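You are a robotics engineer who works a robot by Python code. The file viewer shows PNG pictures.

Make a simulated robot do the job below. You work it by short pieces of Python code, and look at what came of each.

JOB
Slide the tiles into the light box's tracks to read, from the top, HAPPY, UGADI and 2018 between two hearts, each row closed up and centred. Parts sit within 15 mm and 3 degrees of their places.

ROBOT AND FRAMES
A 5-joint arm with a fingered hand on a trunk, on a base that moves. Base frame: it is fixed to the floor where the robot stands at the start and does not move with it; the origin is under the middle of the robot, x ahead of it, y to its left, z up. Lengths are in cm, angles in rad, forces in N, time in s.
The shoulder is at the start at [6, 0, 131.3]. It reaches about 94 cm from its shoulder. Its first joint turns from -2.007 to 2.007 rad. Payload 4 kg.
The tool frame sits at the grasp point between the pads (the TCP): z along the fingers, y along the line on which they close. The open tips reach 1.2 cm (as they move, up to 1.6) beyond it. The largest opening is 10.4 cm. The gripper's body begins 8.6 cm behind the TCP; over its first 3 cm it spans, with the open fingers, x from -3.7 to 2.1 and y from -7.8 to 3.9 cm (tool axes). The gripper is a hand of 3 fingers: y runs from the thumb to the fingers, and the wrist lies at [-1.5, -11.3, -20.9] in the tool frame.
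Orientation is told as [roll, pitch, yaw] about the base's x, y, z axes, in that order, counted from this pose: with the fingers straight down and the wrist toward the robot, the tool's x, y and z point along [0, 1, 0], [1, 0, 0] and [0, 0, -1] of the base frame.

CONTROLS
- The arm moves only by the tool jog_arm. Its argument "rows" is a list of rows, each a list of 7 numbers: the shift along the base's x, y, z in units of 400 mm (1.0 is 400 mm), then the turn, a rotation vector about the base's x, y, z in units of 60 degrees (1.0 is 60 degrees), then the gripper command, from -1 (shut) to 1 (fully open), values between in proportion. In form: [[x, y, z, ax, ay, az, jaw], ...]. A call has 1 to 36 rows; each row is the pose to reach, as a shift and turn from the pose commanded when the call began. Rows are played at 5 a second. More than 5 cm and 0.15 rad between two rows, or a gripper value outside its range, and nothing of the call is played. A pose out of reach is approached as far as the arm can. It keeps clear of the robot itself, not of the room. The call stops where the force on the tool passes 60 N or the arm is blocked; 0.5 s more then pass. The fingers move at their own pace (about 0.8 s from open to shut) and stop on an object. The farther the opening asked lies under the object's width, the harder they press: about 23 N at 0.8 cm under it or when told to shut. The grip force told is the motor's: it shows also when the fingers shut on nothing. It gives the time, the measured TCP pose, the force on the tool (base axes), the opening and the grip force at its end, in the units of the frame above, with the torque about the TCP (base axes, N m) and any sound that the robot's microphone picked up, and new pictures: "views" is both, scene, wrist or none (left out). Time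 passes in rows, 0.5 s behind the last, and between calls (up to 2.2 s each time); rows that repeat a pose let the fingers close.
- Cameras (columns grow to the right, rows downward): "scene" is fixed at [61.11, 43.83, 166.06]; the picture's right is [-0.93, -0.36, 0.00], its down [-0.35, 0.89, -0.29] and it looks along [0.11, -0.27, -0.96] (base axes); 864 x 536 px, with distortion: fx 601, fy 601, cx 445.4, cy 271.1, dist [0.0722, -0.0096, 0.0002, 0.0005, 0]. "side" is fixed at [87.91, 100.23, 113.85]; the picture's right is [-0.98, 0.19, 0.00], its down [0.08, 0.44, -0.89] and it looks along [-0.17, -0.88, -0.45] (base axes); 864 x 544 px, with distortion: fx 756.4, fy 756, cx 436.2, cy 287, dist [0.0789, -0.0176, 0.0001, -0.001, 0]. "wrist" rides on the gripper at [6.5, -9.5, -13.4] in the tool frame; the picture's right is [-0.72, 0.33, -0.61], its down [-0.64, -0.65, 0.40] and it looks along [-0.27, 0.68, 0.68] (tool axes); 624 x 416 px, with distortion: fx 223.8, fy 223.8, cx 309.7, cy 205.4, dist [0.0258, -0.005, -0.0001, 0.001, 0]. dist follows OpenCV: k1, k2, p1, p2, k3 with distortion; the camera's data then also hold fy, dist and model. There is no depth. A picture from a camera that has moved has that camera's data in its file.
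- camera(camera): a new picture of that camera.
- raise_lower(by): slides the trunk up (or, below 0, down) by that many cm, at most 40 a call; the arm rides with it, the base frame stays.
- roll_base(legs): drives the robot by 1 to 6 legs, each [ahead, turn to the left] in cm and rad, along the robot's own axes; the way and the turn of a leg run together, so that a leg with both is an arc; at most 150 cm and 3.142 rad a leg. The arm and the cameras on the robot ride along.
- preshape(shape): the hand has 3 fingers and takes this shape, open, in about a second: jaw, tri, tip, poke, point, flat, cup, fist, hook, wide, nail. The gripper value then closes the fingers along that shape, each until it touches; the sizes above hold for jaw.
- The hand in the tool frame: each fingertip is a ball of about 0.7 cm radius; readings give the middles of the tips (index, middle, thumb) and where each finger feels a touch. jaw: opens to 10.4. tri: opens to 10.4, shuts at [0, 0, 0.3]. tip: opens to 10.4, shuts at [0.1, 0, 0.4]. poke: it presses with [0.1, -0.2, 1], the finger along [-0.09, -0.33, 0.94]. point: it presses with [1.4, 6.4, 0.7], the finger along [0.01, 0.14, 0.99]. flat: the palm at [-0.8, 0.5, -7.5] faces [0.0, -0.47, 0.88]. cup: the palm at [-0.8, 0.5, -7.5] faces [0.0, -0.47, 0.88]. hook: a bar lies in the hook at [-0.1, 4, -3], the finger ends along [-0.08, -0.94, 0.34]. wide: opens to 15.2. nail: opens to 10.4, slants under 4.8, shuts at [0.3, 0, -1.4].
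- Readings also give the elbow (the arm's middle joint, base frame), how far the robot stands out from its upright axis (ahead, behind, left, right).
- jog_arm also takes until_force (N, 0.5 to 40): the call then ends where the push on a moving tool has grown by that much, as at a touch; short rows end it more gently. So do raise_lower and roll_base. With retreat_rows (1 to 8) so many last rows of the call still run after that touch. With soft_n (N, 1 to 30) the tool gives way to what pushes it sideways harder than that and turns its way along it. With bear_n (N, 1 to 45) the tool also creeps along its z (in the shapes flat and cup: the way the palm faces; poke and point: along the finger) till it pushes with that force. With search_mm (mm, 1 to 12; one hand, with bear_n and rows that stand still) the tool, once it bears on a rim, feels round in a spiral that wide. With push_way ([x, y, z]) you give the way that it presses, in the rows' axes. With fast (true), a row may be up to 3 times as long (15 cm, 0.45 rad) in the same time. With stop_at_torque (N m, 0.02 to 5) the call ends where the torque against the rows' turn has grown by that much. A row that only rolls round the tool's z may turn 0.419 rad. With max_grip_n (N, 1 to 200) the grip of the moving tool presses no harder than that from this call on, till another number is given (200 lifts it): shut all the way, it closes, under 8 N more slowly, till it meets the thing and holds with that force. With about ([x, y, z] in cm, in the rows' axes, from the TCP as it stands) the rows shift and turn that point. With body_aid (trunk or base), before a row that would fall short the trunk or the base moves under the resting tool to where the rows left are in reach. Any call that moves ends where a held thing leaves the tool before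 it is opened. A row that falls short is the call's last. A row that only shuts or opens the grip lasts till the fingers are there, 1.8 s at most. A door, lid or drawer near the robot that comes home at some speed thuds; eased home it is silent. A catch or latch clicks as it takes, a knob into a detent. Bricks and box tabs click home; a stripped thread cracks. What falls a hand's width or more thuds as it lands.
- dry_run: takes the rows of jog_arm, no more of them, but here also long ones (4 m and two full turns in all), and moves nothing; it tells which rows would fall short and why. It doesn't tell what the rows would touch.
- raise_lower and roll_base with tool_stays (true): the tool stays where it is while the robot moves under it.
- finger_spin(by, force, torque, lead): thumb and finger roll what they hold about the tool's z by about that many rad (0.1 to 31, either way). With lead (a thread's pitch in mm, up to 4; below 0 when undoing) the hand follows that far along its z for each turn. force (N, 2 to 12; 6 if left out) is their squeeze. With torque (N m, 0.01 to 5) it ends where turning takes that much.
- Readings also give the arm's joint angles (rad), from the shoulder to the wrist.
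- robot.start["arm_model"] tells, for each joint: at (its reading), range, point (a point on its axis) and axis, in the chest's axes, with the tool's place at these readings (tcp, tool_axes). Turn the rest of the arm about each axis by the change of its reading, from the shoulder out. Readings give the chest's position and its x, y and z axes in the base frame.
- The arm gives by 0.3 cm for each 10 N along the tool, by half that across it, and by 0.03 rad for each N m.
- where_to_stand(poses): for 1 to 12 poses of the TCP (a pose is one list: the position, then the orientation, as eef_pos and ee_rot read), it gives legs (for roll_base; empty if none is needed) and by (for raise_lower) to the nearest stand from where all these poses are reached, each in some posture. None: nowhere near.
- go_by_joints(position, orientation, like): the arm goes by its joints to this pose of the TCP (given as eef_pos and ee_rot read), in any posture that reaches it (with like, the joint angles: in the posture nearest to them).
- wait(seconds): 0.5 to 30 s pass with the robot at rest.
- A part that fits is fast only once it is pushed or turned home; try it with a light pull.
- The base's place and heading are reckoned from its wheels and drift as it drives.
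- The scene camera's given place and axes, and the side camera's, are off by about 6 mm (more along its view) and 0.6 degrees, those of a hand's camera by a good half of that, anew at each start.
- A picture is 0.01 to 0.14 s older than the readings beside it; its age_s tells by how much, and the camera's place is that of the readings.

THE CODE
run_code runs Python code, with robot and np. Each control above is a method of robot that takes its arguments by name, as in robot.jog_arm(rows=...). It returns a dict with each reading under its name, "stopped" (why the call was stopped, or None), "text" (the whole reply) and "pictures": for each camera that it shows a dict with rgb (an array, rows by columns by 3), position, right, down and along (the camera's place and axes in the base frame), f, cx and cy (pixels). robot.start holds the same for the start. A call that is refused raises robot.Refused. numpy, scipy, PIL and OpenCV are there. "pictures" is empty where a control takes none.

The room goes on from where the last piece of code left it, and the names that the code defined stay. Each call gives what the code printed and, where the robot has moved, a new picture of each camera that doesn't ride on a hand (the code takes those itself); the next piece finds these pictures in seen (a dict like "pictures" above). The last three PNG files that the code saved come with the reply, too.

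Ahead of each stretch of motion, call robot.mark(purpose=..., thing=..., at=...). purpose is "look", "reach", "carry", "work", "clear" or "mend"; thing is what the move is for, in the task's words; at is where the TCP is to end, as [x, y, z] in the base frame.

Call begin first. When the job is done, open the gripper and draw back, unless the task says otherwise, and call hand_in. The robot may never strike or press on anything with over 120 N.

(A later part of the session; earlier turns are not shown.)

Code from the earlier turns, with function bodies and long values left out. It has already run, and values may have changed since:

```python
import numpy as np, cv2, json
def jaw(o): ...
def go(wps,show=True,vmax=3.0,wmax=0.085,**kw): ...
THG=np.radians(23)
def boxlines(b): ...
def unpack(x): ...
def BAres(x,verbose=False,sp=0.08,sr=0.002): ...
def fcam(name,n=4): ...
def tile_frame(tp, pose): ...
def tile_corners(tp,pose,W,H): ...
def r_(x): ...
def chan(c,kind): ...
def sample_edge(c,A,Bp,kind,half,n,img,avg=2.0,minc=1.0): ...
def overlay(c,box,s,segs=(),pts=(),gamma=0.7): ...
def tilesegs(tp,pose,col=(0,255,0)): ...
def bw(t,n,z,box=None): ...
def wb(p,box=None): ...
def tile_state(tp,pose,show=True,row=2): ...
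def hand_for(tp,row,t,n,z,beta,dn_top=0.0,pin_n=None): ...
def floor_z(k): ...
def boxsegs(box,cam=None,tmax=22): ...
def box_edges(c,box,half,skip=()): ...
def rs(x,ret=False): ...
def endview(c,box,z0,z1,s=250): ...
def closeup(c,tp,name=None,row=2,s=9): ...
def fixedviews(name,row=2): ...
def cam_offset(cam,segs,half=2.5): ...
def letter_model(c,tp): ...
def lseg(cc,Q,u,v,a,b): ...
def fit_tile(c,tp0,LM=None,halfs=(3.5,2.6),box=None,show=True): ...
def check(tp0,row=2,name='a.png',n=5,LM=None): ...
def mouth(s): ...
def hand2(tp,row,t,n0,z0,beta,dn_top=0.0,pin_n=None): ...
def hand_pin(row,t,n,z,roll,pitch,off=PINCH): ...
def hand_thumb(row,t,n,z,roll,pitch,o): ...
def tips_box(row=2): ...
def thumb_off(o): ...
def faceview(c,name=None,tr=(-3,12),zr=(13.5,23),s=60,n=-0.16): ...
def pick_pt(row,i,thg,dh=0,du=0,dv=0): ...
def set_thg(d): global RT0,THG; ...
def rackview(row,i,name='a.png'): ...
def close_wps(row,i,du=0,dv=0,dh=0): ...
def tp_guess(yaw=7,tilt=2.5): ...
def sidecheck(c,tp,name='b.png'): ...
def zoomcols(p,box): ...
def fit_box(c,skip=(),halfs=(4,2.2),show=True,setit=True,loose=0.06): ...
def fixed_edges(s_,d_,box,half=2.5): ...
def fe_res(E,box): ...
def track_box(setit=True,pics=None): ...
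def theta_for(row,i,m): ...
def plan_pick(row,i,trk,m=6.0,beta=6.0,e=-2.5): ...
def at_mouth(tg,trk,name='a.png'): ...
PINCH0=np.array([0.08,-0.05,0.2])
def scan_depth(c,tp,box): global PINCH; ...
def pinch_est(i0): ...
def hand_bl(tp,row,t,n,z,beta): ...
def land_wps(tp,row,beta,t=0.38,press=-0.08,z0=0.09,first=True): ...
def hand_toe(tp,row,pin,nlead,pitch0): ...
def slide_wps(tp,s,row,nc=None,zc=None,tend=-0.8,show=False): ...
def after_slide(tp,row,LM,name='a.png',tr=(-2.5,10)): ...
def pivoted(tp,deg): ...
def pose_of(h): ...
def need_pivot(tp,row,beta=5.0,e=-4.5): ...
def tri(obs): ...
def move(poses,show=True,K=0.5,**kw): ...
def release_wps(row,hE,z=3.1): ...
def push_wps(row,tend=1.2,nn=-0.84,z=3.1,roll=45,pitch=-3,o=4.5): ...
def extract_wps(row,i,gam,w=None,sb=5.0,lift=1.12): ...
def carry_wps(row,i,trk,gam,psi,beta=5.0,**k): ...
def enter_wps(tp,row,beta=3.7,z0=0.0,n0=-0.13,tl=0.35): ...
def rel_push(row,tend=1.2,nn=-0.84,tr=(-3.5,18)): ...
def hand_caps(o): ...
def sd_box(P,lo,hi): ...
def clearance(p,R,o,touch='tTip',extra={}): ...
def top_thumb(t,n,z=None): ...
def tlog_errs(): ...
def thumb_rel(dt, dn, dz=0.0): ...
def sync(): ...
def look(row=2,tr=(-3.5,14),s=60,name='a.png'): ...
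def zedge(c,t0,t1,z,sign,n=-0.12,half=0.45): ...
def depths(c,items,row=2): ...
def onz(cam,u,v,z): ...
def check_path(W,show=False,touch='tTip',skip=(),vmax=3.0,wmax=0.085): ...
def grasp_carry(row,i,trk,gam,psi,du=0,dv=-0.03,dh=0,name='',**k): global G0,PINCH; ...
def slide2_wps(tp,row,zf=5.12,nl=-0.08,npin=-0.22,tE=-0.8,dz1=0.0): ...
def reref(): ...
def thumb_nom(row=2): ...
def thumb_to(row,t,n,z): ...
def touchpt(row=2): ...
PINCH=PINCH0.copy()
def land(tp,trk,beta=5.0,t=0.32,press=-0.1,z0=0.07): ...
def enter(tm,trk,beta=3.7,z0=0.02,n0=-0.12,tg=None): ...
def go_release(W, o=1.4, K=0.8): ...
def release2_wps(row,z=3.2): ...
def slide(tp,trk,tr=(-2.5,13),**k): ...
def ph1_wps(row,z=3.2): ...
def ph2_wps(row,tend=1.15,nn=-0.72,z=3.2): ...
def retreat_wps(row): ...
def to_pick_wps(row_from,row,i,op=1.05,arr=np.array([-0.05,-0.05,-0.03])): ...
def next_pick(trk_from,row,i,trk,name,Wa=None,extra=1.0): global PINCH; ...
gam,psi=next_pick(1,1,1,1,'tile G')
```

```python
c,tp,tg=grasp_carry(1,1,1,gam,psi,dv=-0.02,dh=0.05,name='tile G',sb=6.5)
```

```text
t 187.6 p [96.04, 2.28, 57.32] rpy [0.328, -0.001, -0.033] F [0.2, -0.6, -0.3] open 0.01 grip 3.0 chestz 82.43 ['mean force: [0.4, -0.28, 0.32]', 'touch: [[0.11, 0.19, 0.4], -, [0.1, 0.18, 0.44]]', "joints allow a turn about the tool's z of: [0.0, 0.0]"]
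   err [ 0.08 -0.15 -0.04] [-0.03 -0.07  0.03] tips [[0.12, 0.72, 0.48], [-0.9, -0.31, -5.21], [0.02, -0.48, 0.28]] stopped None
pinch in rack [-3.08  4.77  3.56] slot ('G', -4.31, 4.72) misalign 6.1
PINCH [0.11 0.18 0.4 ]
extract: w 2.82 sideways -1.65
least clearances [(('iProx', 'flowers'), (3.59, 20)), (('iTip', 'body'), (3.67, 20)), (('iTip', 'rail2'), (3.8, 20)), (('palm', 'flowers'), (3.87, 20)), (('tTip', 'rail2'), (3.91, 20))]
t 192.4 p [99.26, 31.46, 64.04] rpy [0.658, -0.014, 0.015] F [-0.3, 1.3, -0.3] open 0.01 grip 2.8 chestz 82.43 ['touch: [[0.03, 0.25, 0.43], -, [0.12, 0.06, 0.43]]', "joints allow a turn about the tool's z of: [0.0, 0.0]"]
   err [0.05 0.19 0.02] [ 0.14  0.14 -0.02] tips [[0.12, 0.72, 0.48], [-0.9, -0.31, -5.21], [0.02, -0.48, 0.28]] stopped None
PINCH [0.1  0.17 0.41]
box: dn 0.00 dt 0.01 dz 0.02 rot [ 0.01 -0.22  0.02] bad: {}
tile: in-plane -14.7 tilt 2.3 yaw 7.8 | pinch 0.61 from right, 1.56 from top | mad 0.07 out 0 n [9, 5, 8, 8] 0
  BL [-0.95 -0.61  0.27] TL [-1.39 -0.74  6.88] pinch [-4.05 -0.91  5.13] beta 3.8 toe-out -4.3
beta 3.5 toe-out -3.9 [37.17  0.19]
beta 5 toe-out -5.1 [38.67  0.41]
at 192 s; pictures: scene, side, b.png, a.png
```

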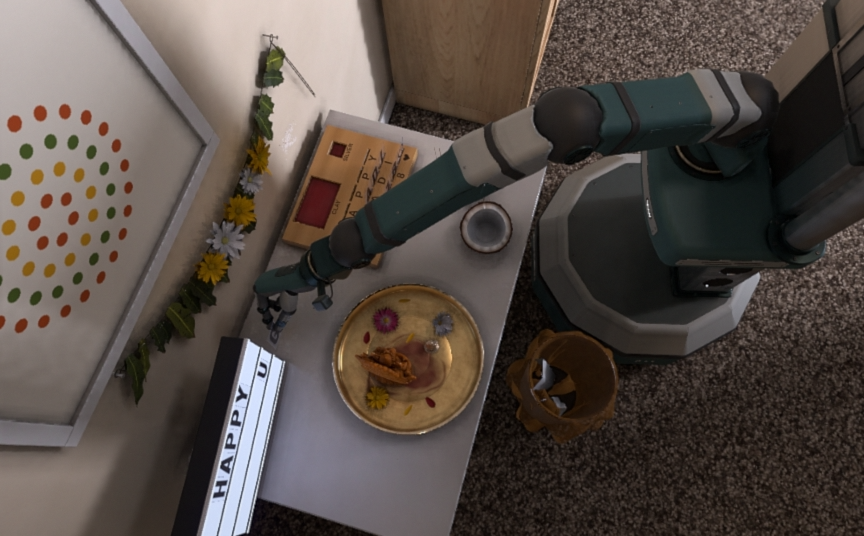

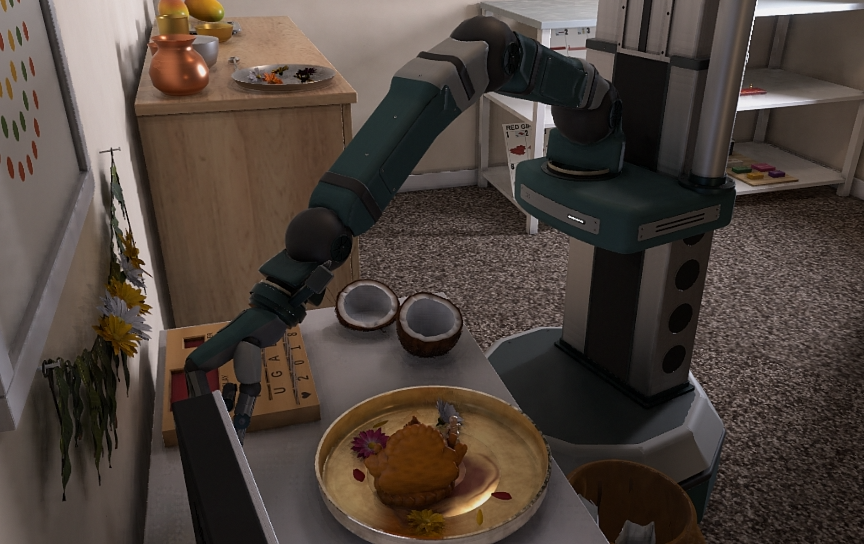

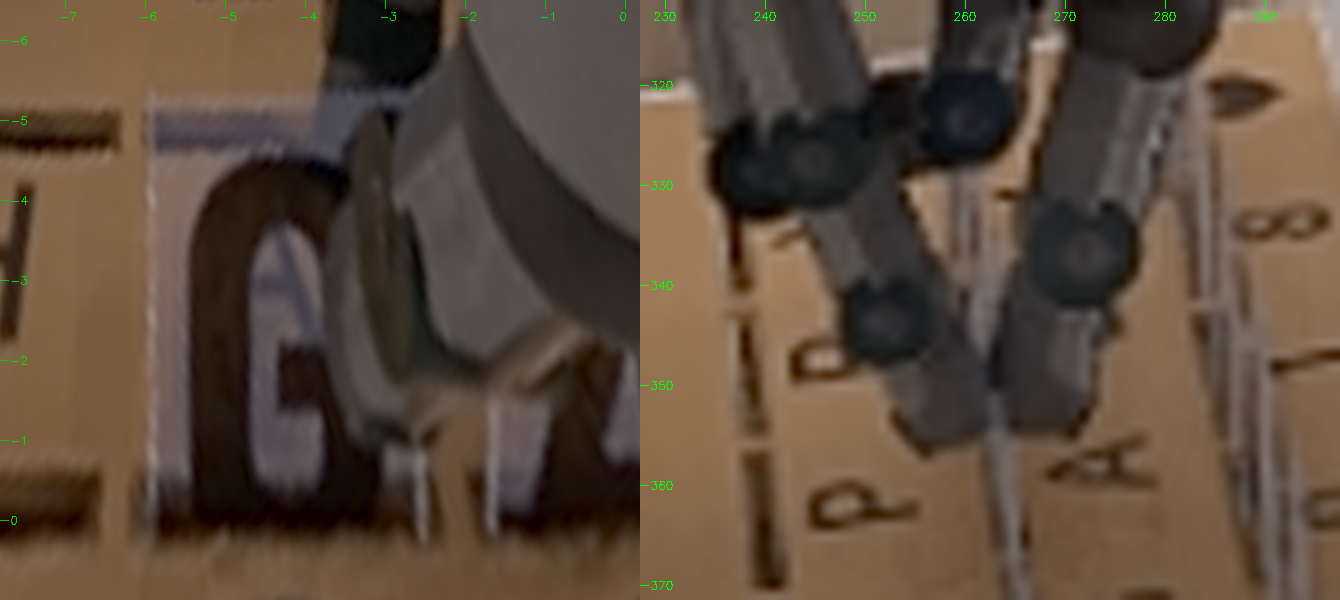

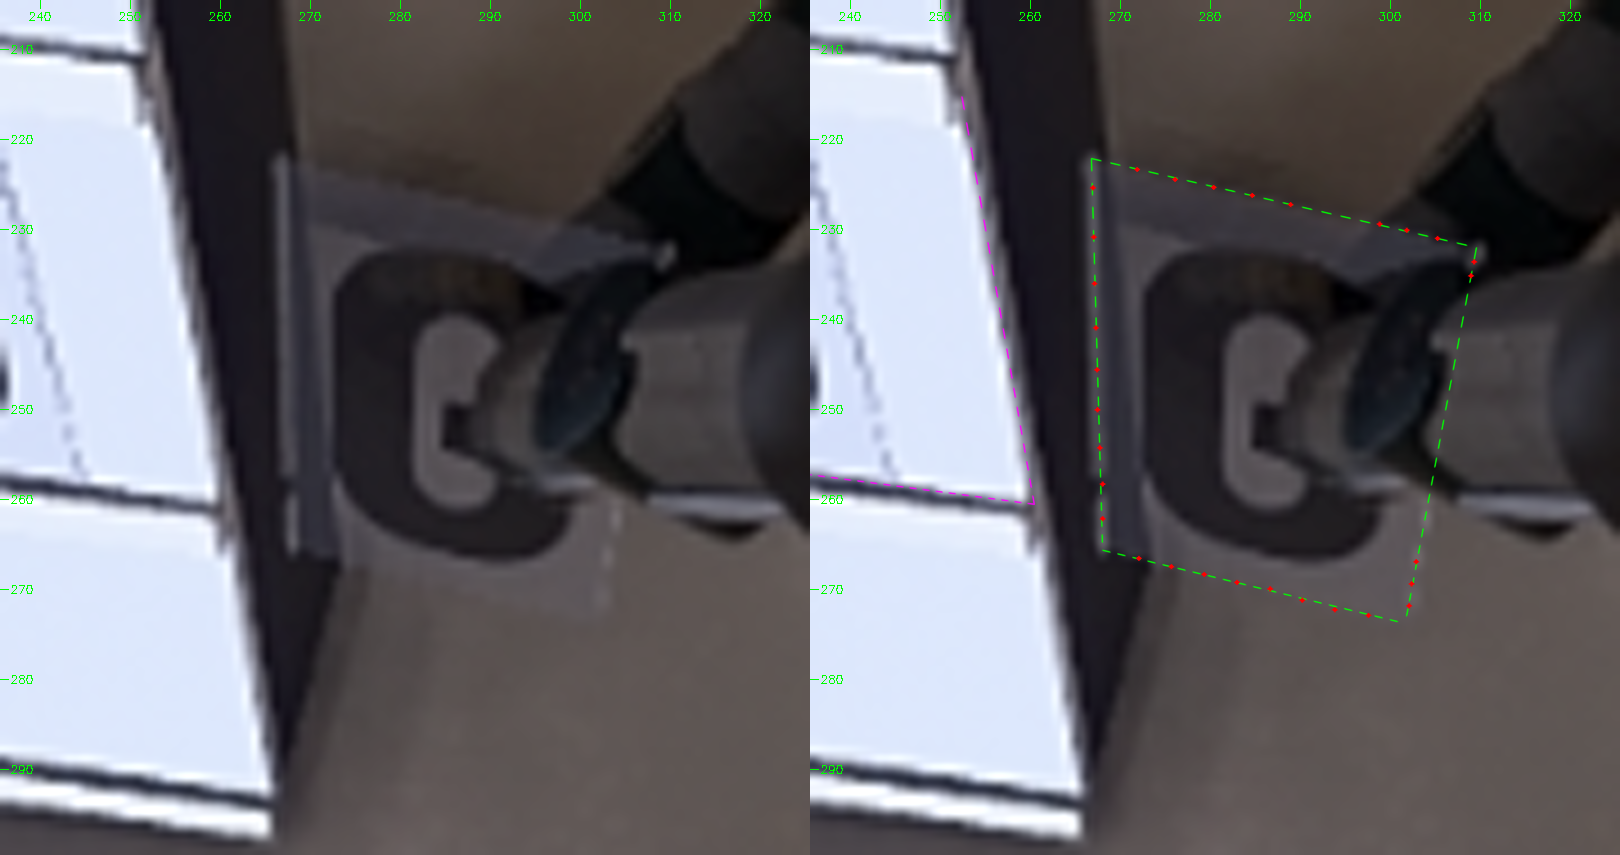

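```python
LM=letter_model(c,tp); print(len(LM))
c,tp1,s=land(tp,1,beta=4.7,t=0.32,press=-0.12,z0=0.07)
```

```text
34
t 194.2 p [99.55, 32.82, 63.82] rpy [0.667, 0.014, 0.007] F [0.5, 0.1, 1.1] open 0.01 grip 3.0 chestz 82.43 ['touch: [[0.12, 0.2, 0.4], -, [0.12, 0.06, 0.39]]', "joints allow a turn about the tool's z of: [0.0, 0.0]"]
   err [ 0.06 -0.05 -0.01] [-0.17  0.43 -0.07] tips [[0.12, 0.72, 0.48], [-0.9, -0.31, -5.21], [0.02, -0.48, 0.28]] stopped None
box: dn 0.05 dt -0.06 dz -0.00 rot [ 0.03 -0.13 -0.05] bad: {}
tile: in-plane -10.0 tilt 3.2 yaw 8.1 | pinch 0.63 from right, 1.60 from top | mad 0.07 out 5 n [0, 5, 8, 5] 28
  BL [ 0.73 -0.17  0.41] TL [-0.35 -0.11  6.95] pinch [-2.8  -0.34  4.92] beta 9.3 toe-out -4.5
(array([ 0.  , -0.23,  0.3 ]), array([ 0.  , -0.09,  7.  ]))
at 194 s; pictures: scene, side, a.png
```

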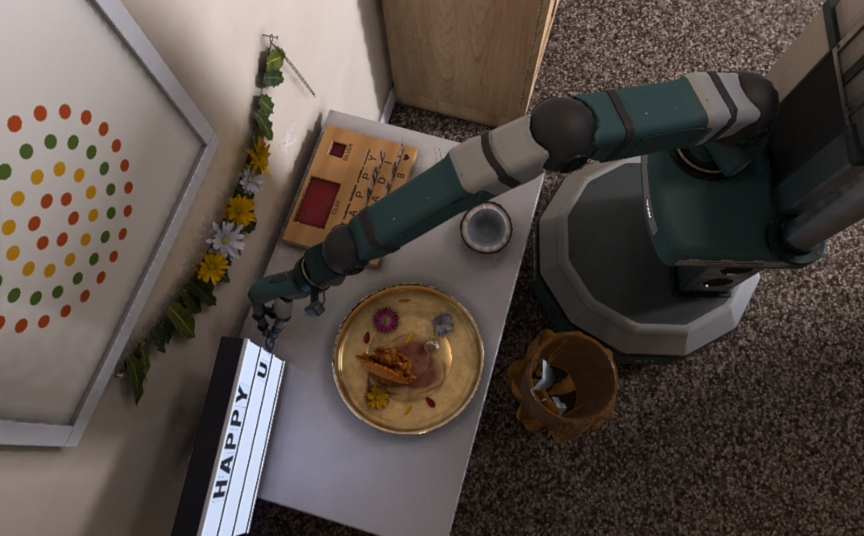

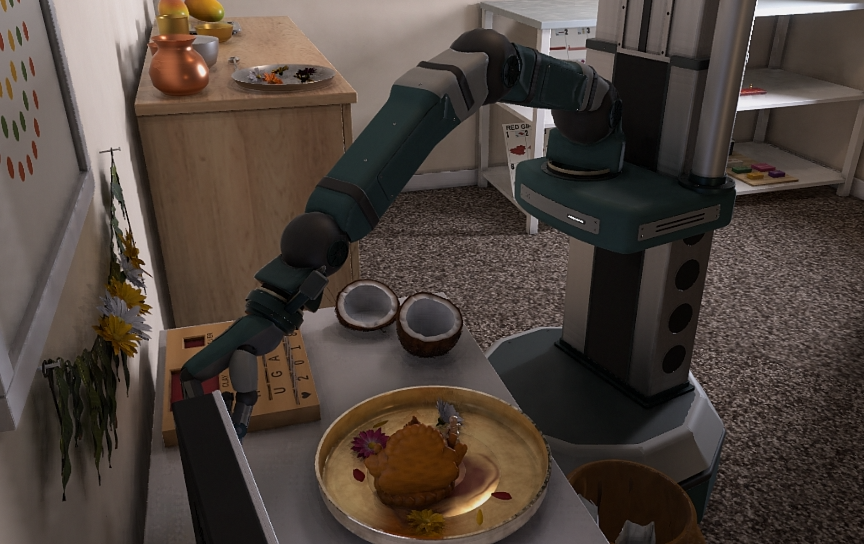

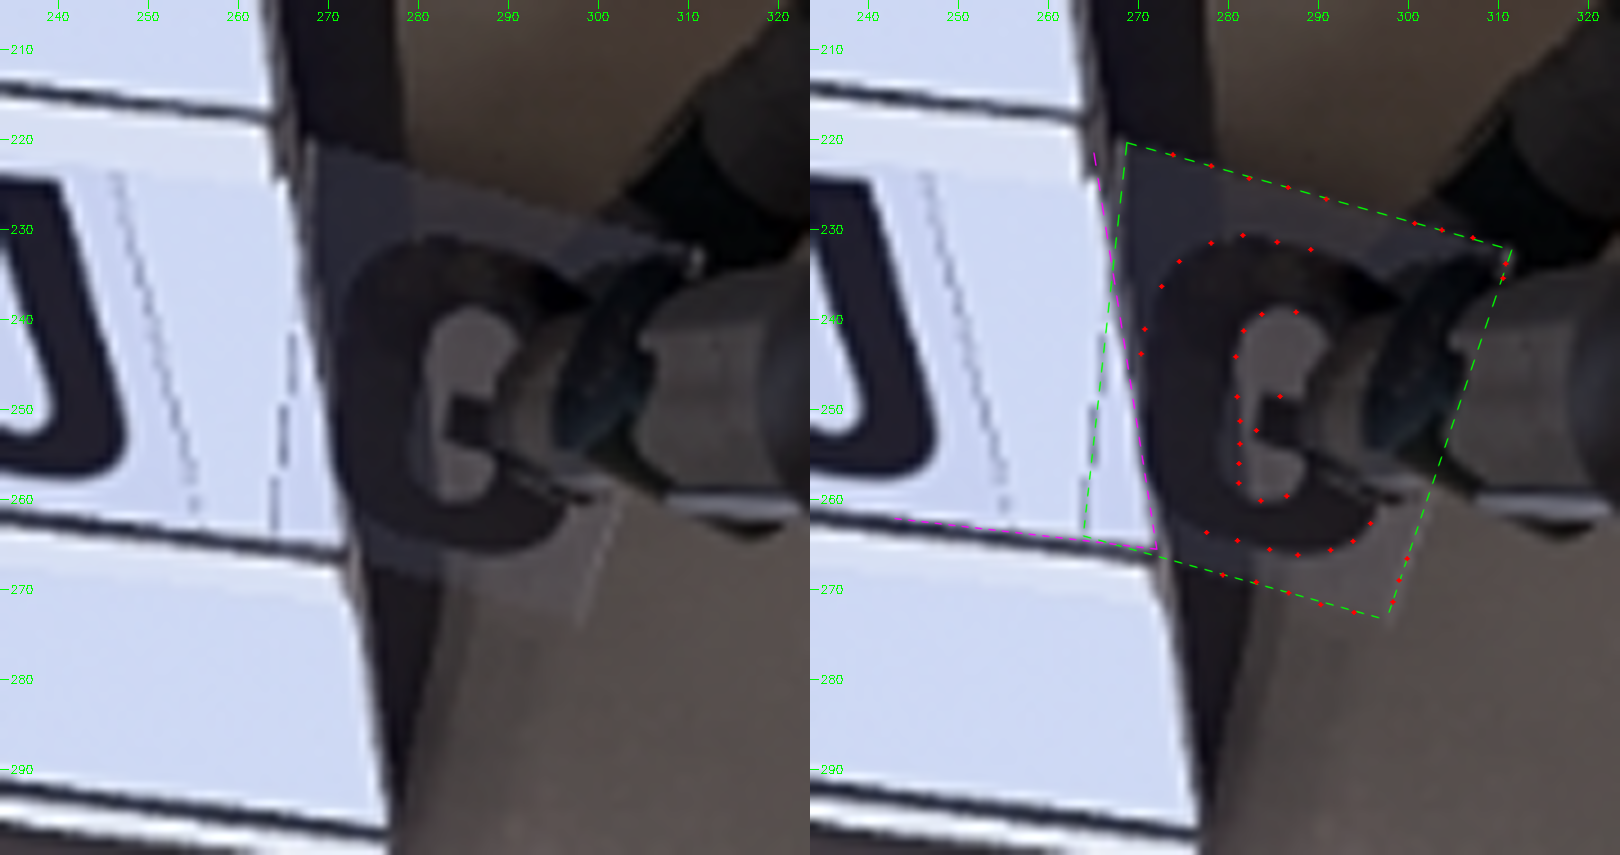

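```python
tm=0.6*tp+0.4*tp1; sync()
W=[(*hand2(tm,1,0.4,-0.14,0.45,4.8,0.02),-1,2),(*hand2(tm,1,0.37,-0.04,0.42,4.8,0.02),-1,1),(*hand2(tm,1,0.38,-0.05,0.12,4.8,0.02),-1,2)]
r=go(W,until_force=4,K=0.8)
c,tp1b,s=check(tm,1,'a.png',LM=LM); print(mouth(s))
```

```text
t 195.7 p [99.54, 32.87, 63.9] rpy [0.638, -0.005, 0.034] F [-1.0, 0.3, 0.8] open 0.01 grip 2.6 chestz 82.43 ['touch: [[-0.01, 0.16, 0.34], -, [0.08, 0.12, 0.4]]', "joints allow a turn about the tool's z of: [0.0, 0.0]"]
   err [-0.13  0.07  0.04] [-0.03 -0.2   0.27] tips [[0.12, 0.72, 0.48], [-0.9, -0.31, -5.21], [0.02, -0.48, 0.28]] stopped None
box: dn -0.06 dt 0.01 dz 0.07 rot [-0.04 -0.17  0.03] bad: {}
tile: in-plane -13.6 tilt 2.8 yaw 8.2 | pinch 0.63 from right, 1.57 from top | mad 0.06 out 5 n [0, 5, 8, 6] 32
  BL [ 0.35 -0.06  0.07] TL [-0.12 -0.07  6.67] pinch [-2.76 -0.2   4.91] beta 4.1 toe-out -2.8
(array([ 0.  , -0.07,  0.05]), array([-0.  , -0.07,  6.68]))
at 196 s; pictures: scene, side, a.png
```

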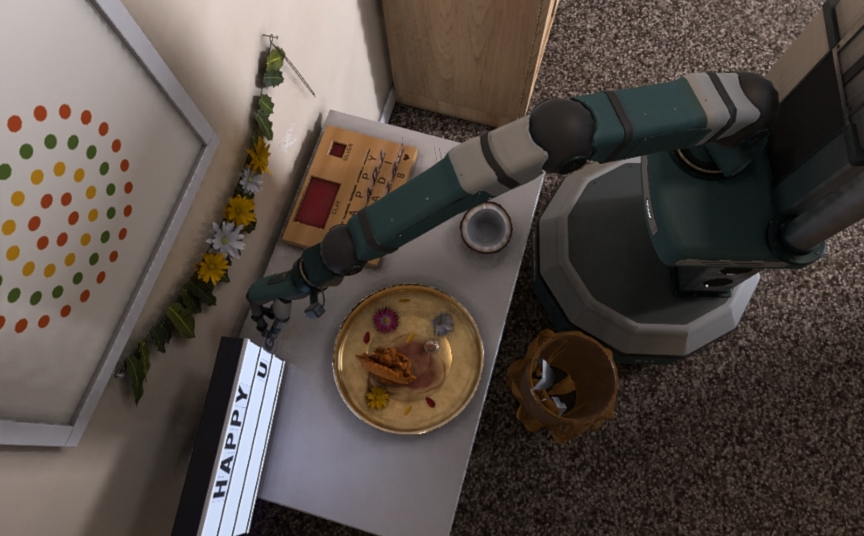

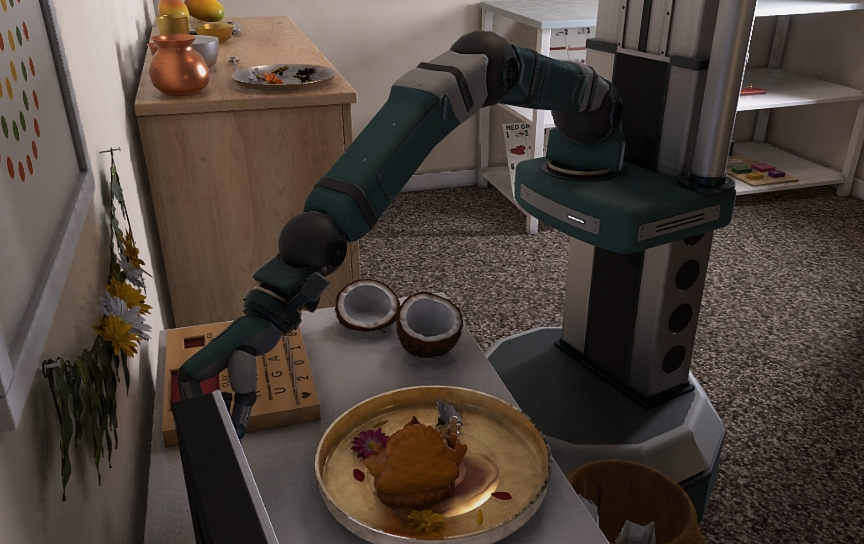

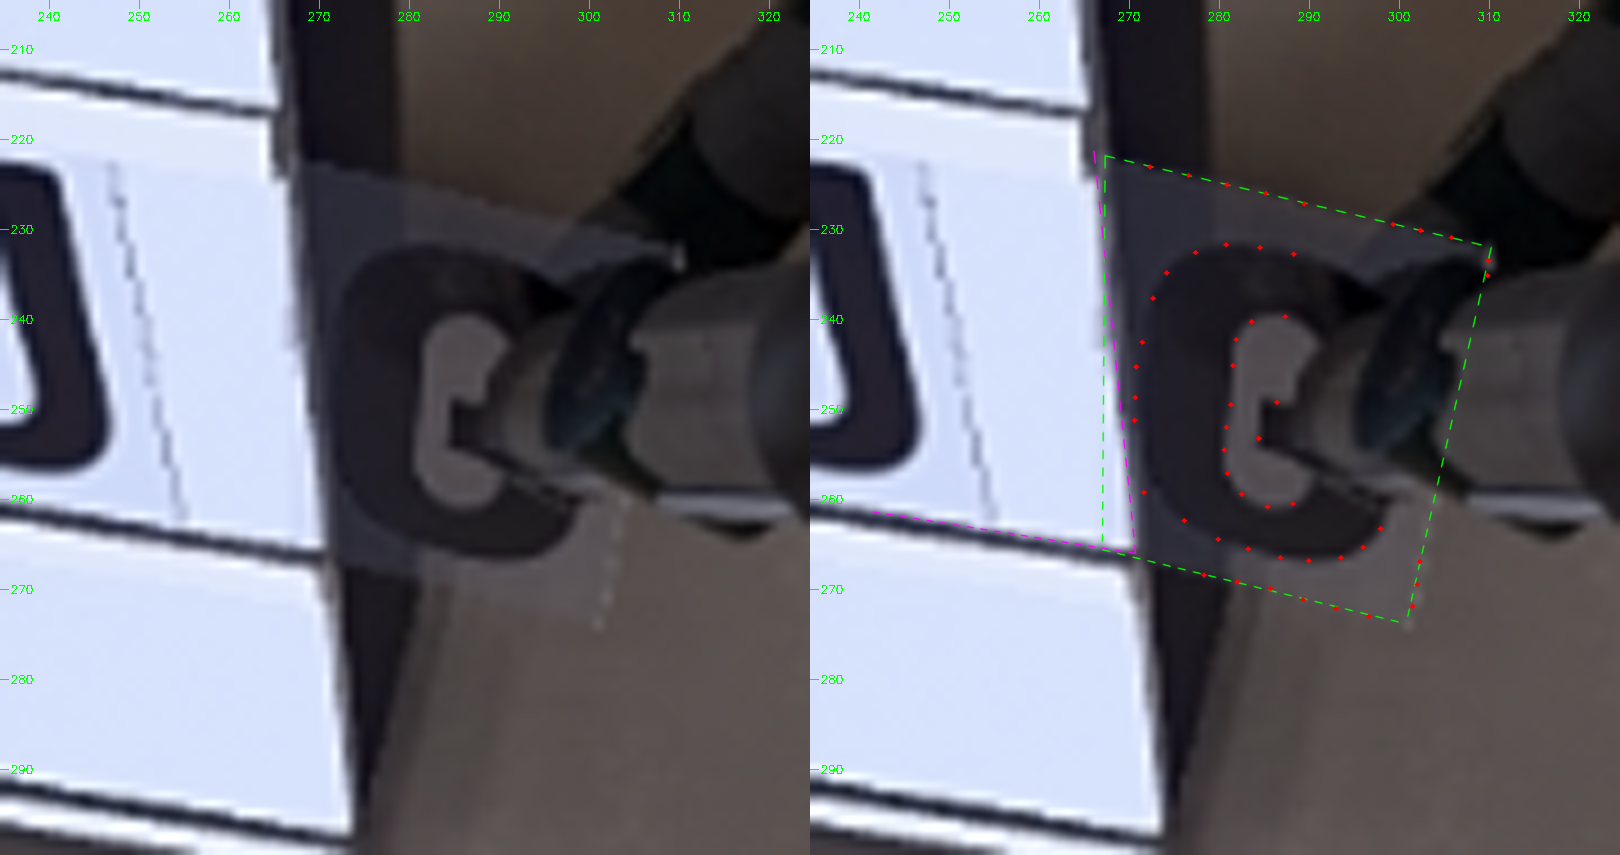

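```python
c,tp2,s=enter(tp1b,1,beta=3.7,z0=0.03,n0=-0.09)
```

```text
t 197.1 p [99.49, 33.31, 63.83] rpy [0.632, -0.007, 0.044] F [1.1, 0.1, 0.4] open 0.01 grip 2.8 chestz 82.43 ['touch: [[0.05, 0.05, 0.43], -, [0.09, 0.11, 0.38]]', "joints allow a turn about the tool's z of: [0.0, 0.0]"]
   err [ 0.05 -0.06 -0.05] [ 0.01 -0.17  0.08] tips [[0.12, 0.72, 0.48], [-0.9, -0.31, -5.21], [0.02, -0.48, 0.28]] stopped None
box: dn -0.04 dt -0.00 dz 0.01 rot [ 0.03 -0.13 -0.02] bad: {}
tile: in-plane -14.0 tilt 3.3 yaw 7.9 | pinch 0.64 from right, 1.57 from top | mad 0.07 out 2 n [0, 5, 7, 6] 24
  BL [ 0.66 -0.07  0.07] TL [ 0.29 -0.03  6.68] pinch [-2.36 -0.16  4.96] beta 3.2 toe-out -2.4
(array([ 0.  , -0.1 ,  0.04]), array([ 0.  , -0.04,  6.67]))
at 197 s; pictures: scene, side, a.png, b.png
```

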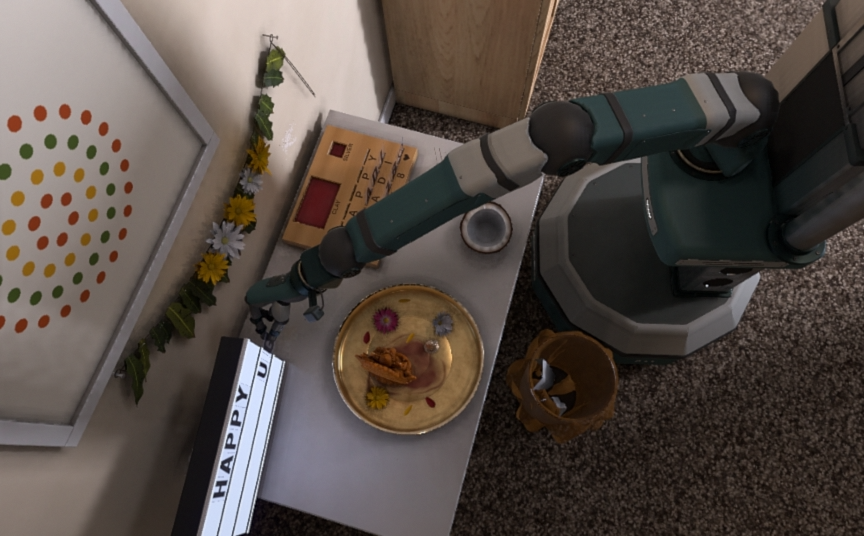

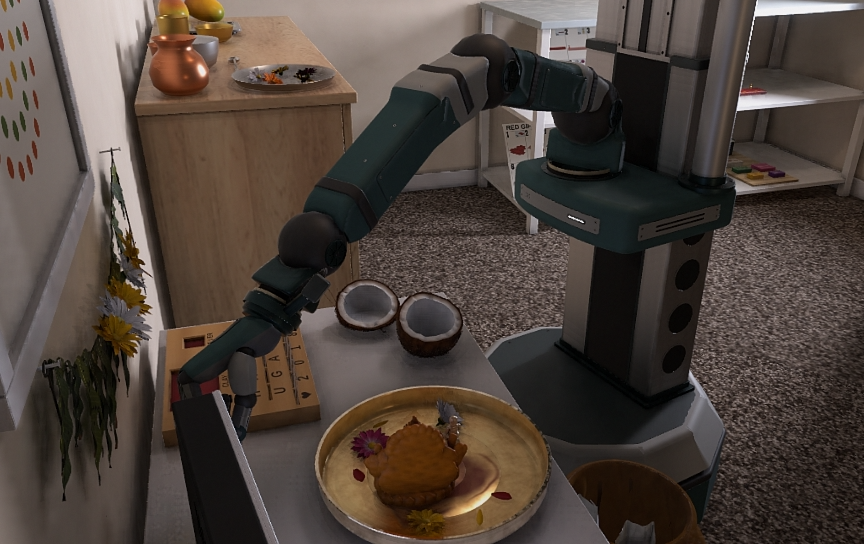

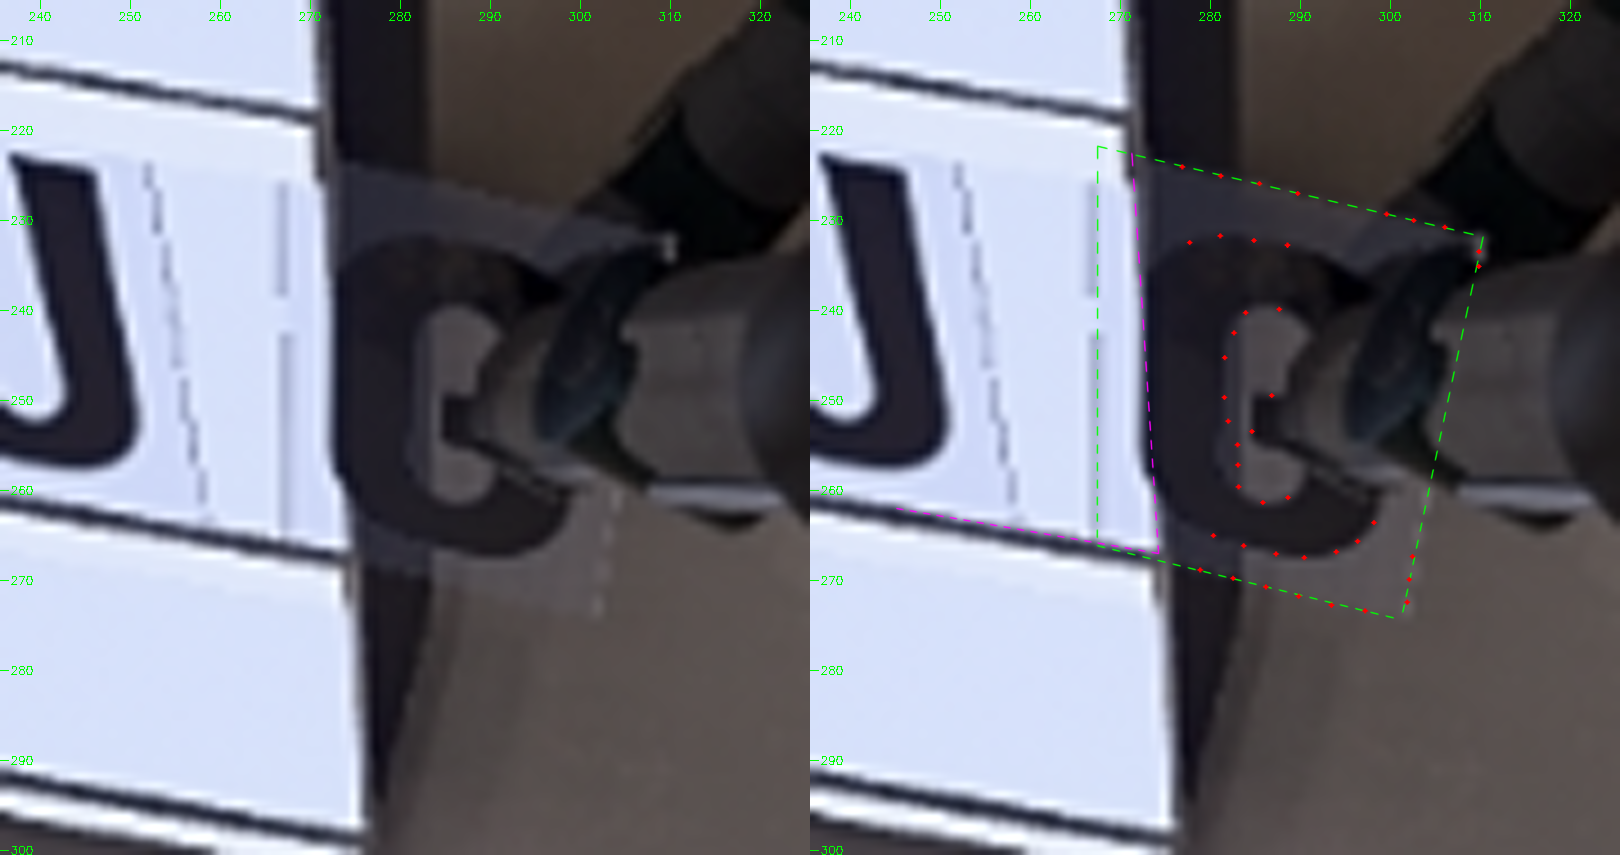

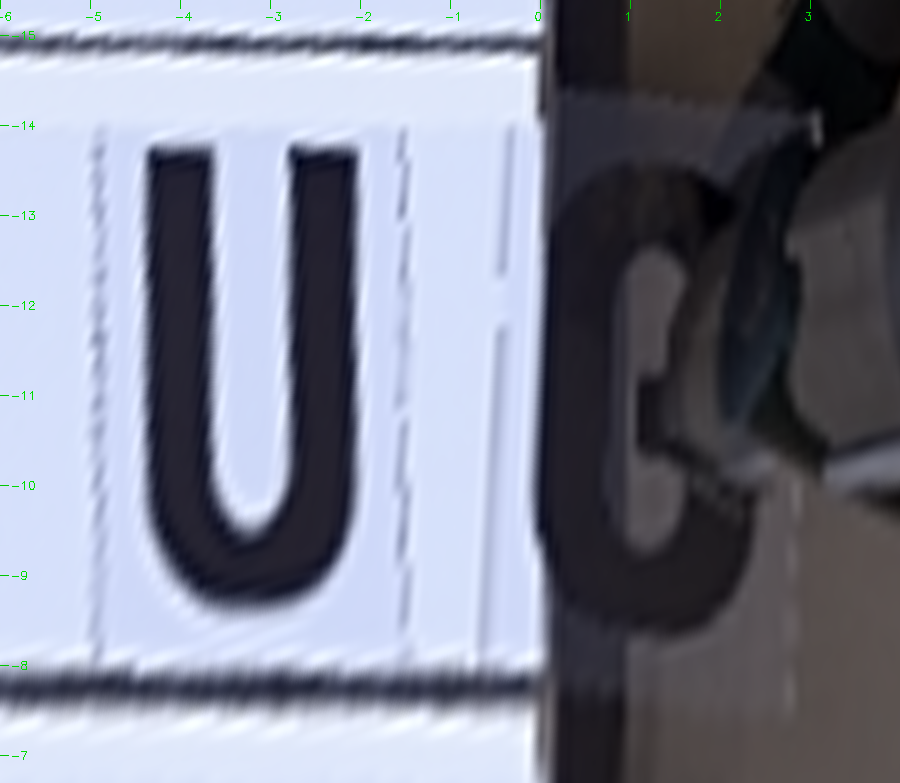

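```python
c,tp3,s=slide(tp2,1,nl=-0.04,npin=-0.18,tr=(-2.5,8)); track_box(False);
```

```text
BL [ 1.3  -0.04  0.22] TL [ 0.66 -0.04  6.81] pinch [-1.91 -0.22  4.98] beta 5.5 toe-out -3.8
  BL [ 2.39 -0.04  0.27] TL [ 1.78 -0.04  6.87] pinch [-0.8  -0.18  5.05] beta 5.3 toe-out -2.9
t 198.4 p [99.12, 34.72, 63.94] rpy [0.674, 0.004, 0.029] F [-0.8, -0.7, 2.4] open 0.01 grip 2.7 chestz 82.43 ['touch: [[0.09, 0.19, 0.46], -, [0.14, 0.14, 0.42]]', "joints allow a turn about the tool's z of: [0.0, 0.0]"]
   err [ 0.01 -0.06  0.02] [ 0.21  0.47 -0.31] tips [[0.12, 0.72, 0.48], [-0.9, -0.31, -5.21], [0.02, -0.48, 0.28]] stopped None
box: dn -0.05 dt -0.06 dz 0.04 rot [ 0.08 -0.11 -0.11] bad: {'face1': 0.53}
tile: in-plane -19.5 tilt 2.8 yaw 7.9 | pinch 0.62 from right, 1.61 from top | mad 0.05 out 0 n [0, 5, 3, 2] 28
  BL [ 1.96 -0.04  0.03] TL [ 1.95 -0.01  6.65] pinch [-0.8  -0.17  5.04] beta 0.1 toe-out -3.2
(array([ 0.  , -0.15,  0.03]), array([-0.  , -0.12,  6.65]))
box moved: n 0.532 t 1.691 yaw 0.65 {}
at 198 s; pictures: scene, side, a.png
```

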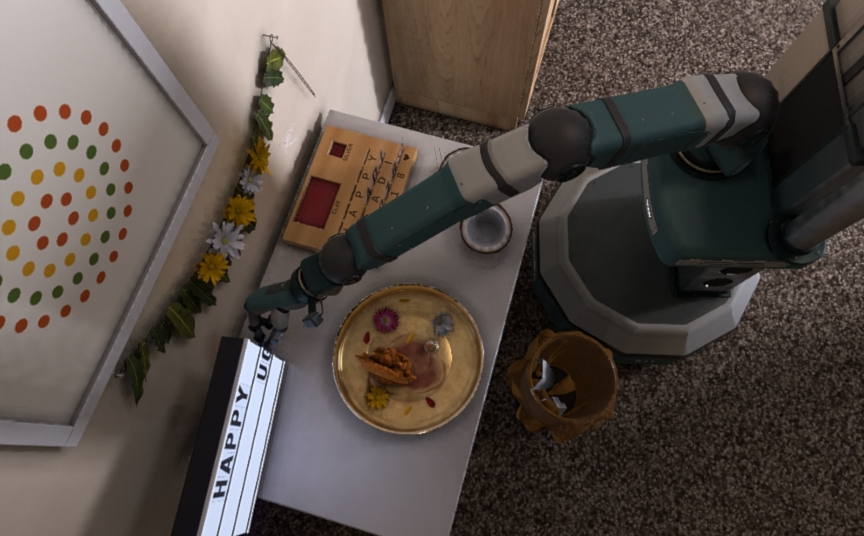

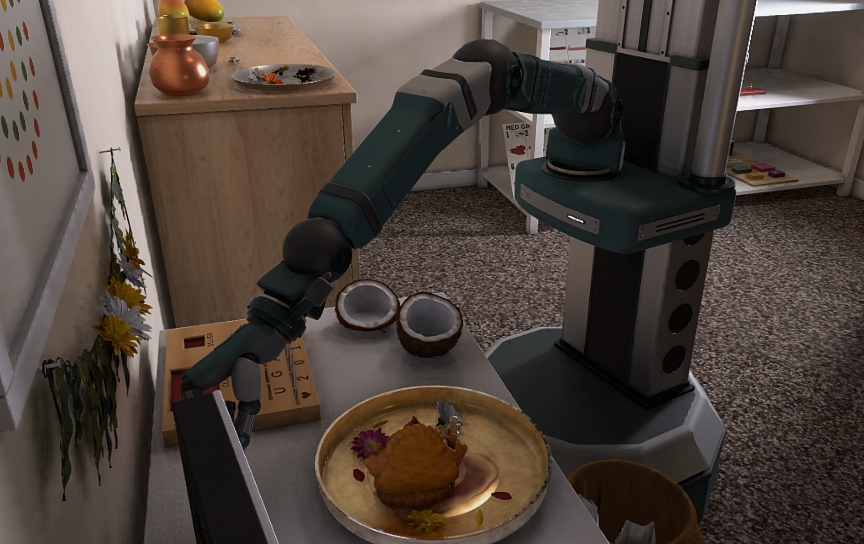

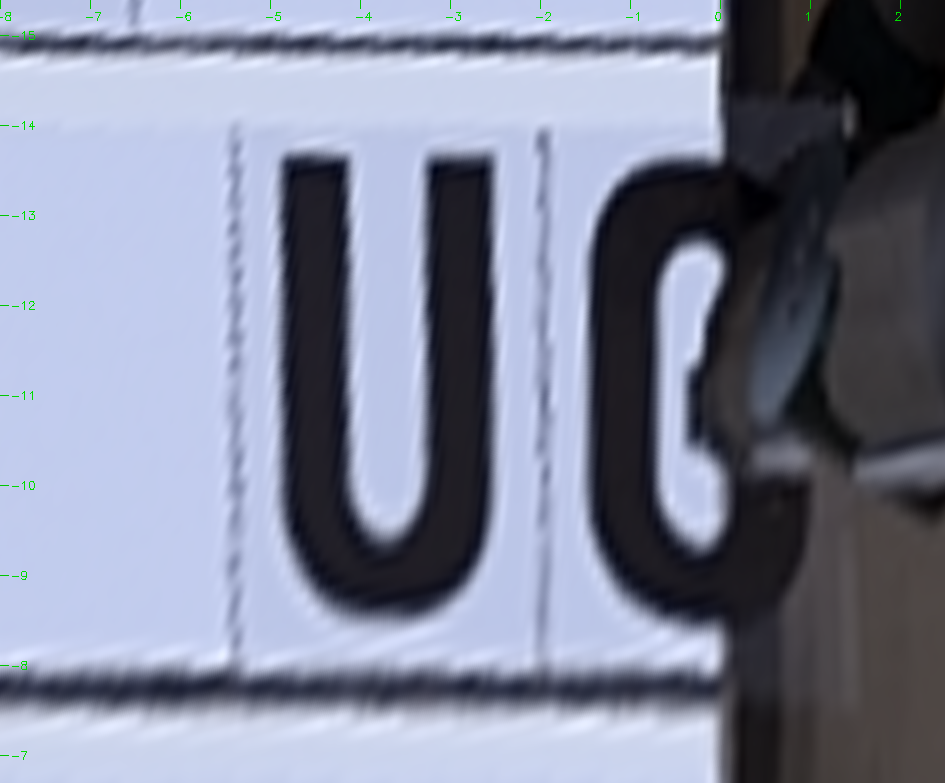

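```python
robot.mark(purpose='work',thing='tile G',at=list(map(float,hand_thumb(1,1.15,-0.72,3.2,45,-3,4.5)[0])))
r=go_release(release2_wps(1)); c=look(1,tr=(-4,8),s=90); print(thumb_nom(1),wb(c['position'])); track_box(False);
print([round(zedge(c,*tt,z,1),3) for tt,z in [((4.3,4.7),13.7),((2.65,3.05),13.7),((3.55,3.85),8.6)]])
```

```text
t 201.1 p [102.87, 32.64, 62.14] rpy [0.779, -0.056, -0.052] F [-0.1, -0.6, -0.4] open 4.21 grip 0.1 chestz 82.43 ["joints allow a turn about the tool's z of: [0.0, 0.0]"]
   err [-0.03 -0.08 -0.08] rows 7 time 2.7 None
box: dn -0.01 dt -0.09 dz 0.05 rot [ 0.05 -0.27 -0.11] bad: {}
[[-4.46  5.6   3.29]
 [-7.72  1.08  6.24]
 [-2.97 -0.27  3.  ]]
[-2.86 -0.2   3.1 ] [-5.74 -9.15 24.73]
box moved: n 0.532 t 1.693 yaw 0.65 {}
[np.float64(13.705), np.float64(13.707), np.float64(8.511)]
at 201 s; pictures: scene, side, a.png
```

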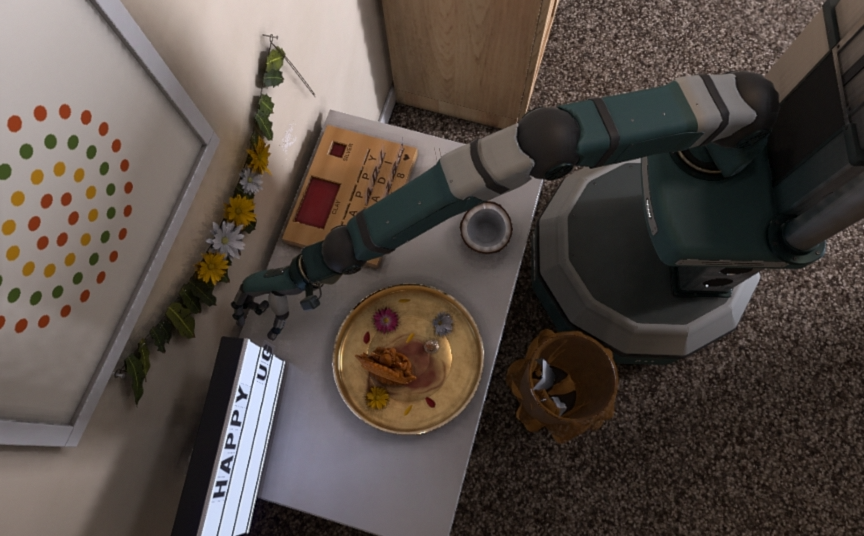

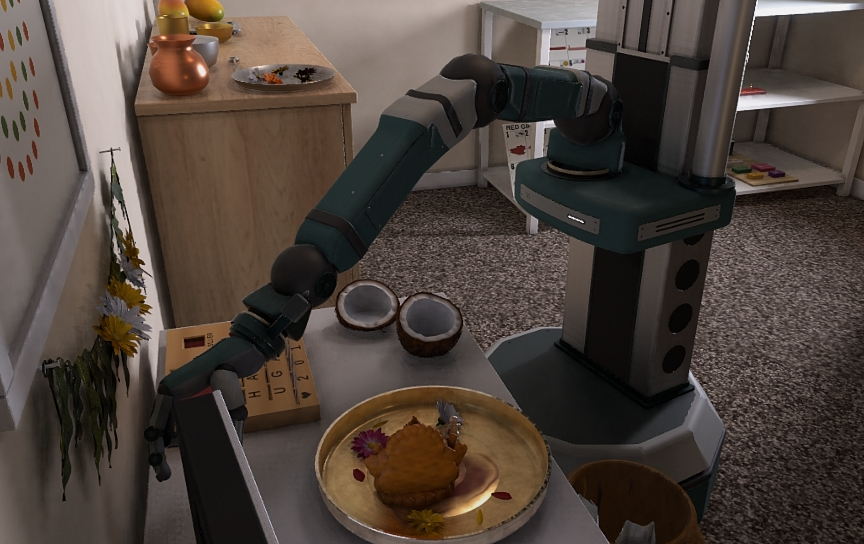

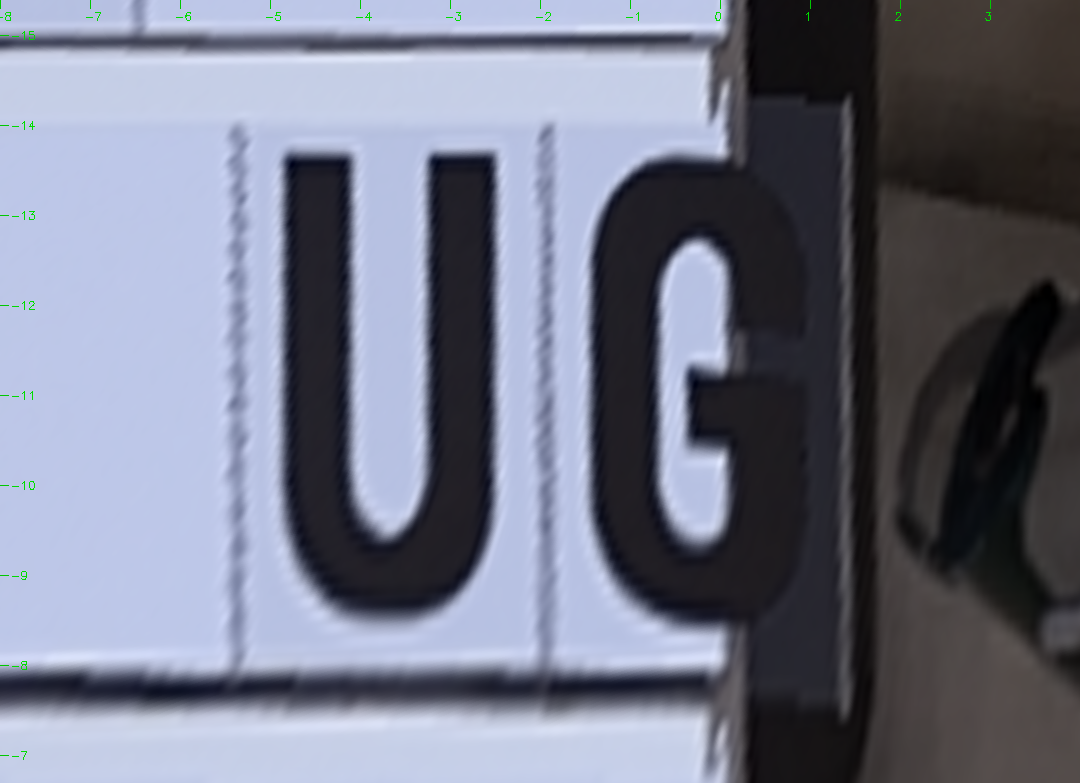

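```python
W=[(*hand_thumb(1,-2.2,-0.15,3.2,45,-3,4.5),1),(*hand_thumb(1,-1.0,-0.3,3.2,45,-3,4.5),2)]
r=go(W,until_force=5,K=0.8); c=look(1,tr=(-4,9),s=90); print(thumb_nom(1))
```

```text
t 202.4 p [102.26, 34.5, 62.33] rpy [0.787, -0.052, -0.038] F [0.1, 0.1, 0.4] open 4.21 grip 0.1 chestz 82.43 ["joints allow a turn about the tool's z of: [0.0, 0.0]"]
   err [-0.04  0.05  0.08] [0.09 0.08 0.01] tips [[0.0, 2.94, 0.45], [-0.94, -0.32, -4.86], [-0.13, -3.11, 0.28]] stopped None
box: dn -0.13 dt -0.03 dz 0.08 rot [ 0.01 -0.32 -0.04] bad: {}
[[-2.52  5.6   3.4 ]
 [-5.87  1.14  6.34]
 [-1.11 -0.28  3.15]]
[-1.   -0.21  3.25]
at 202 s; pictures: scene, side, a.png
```

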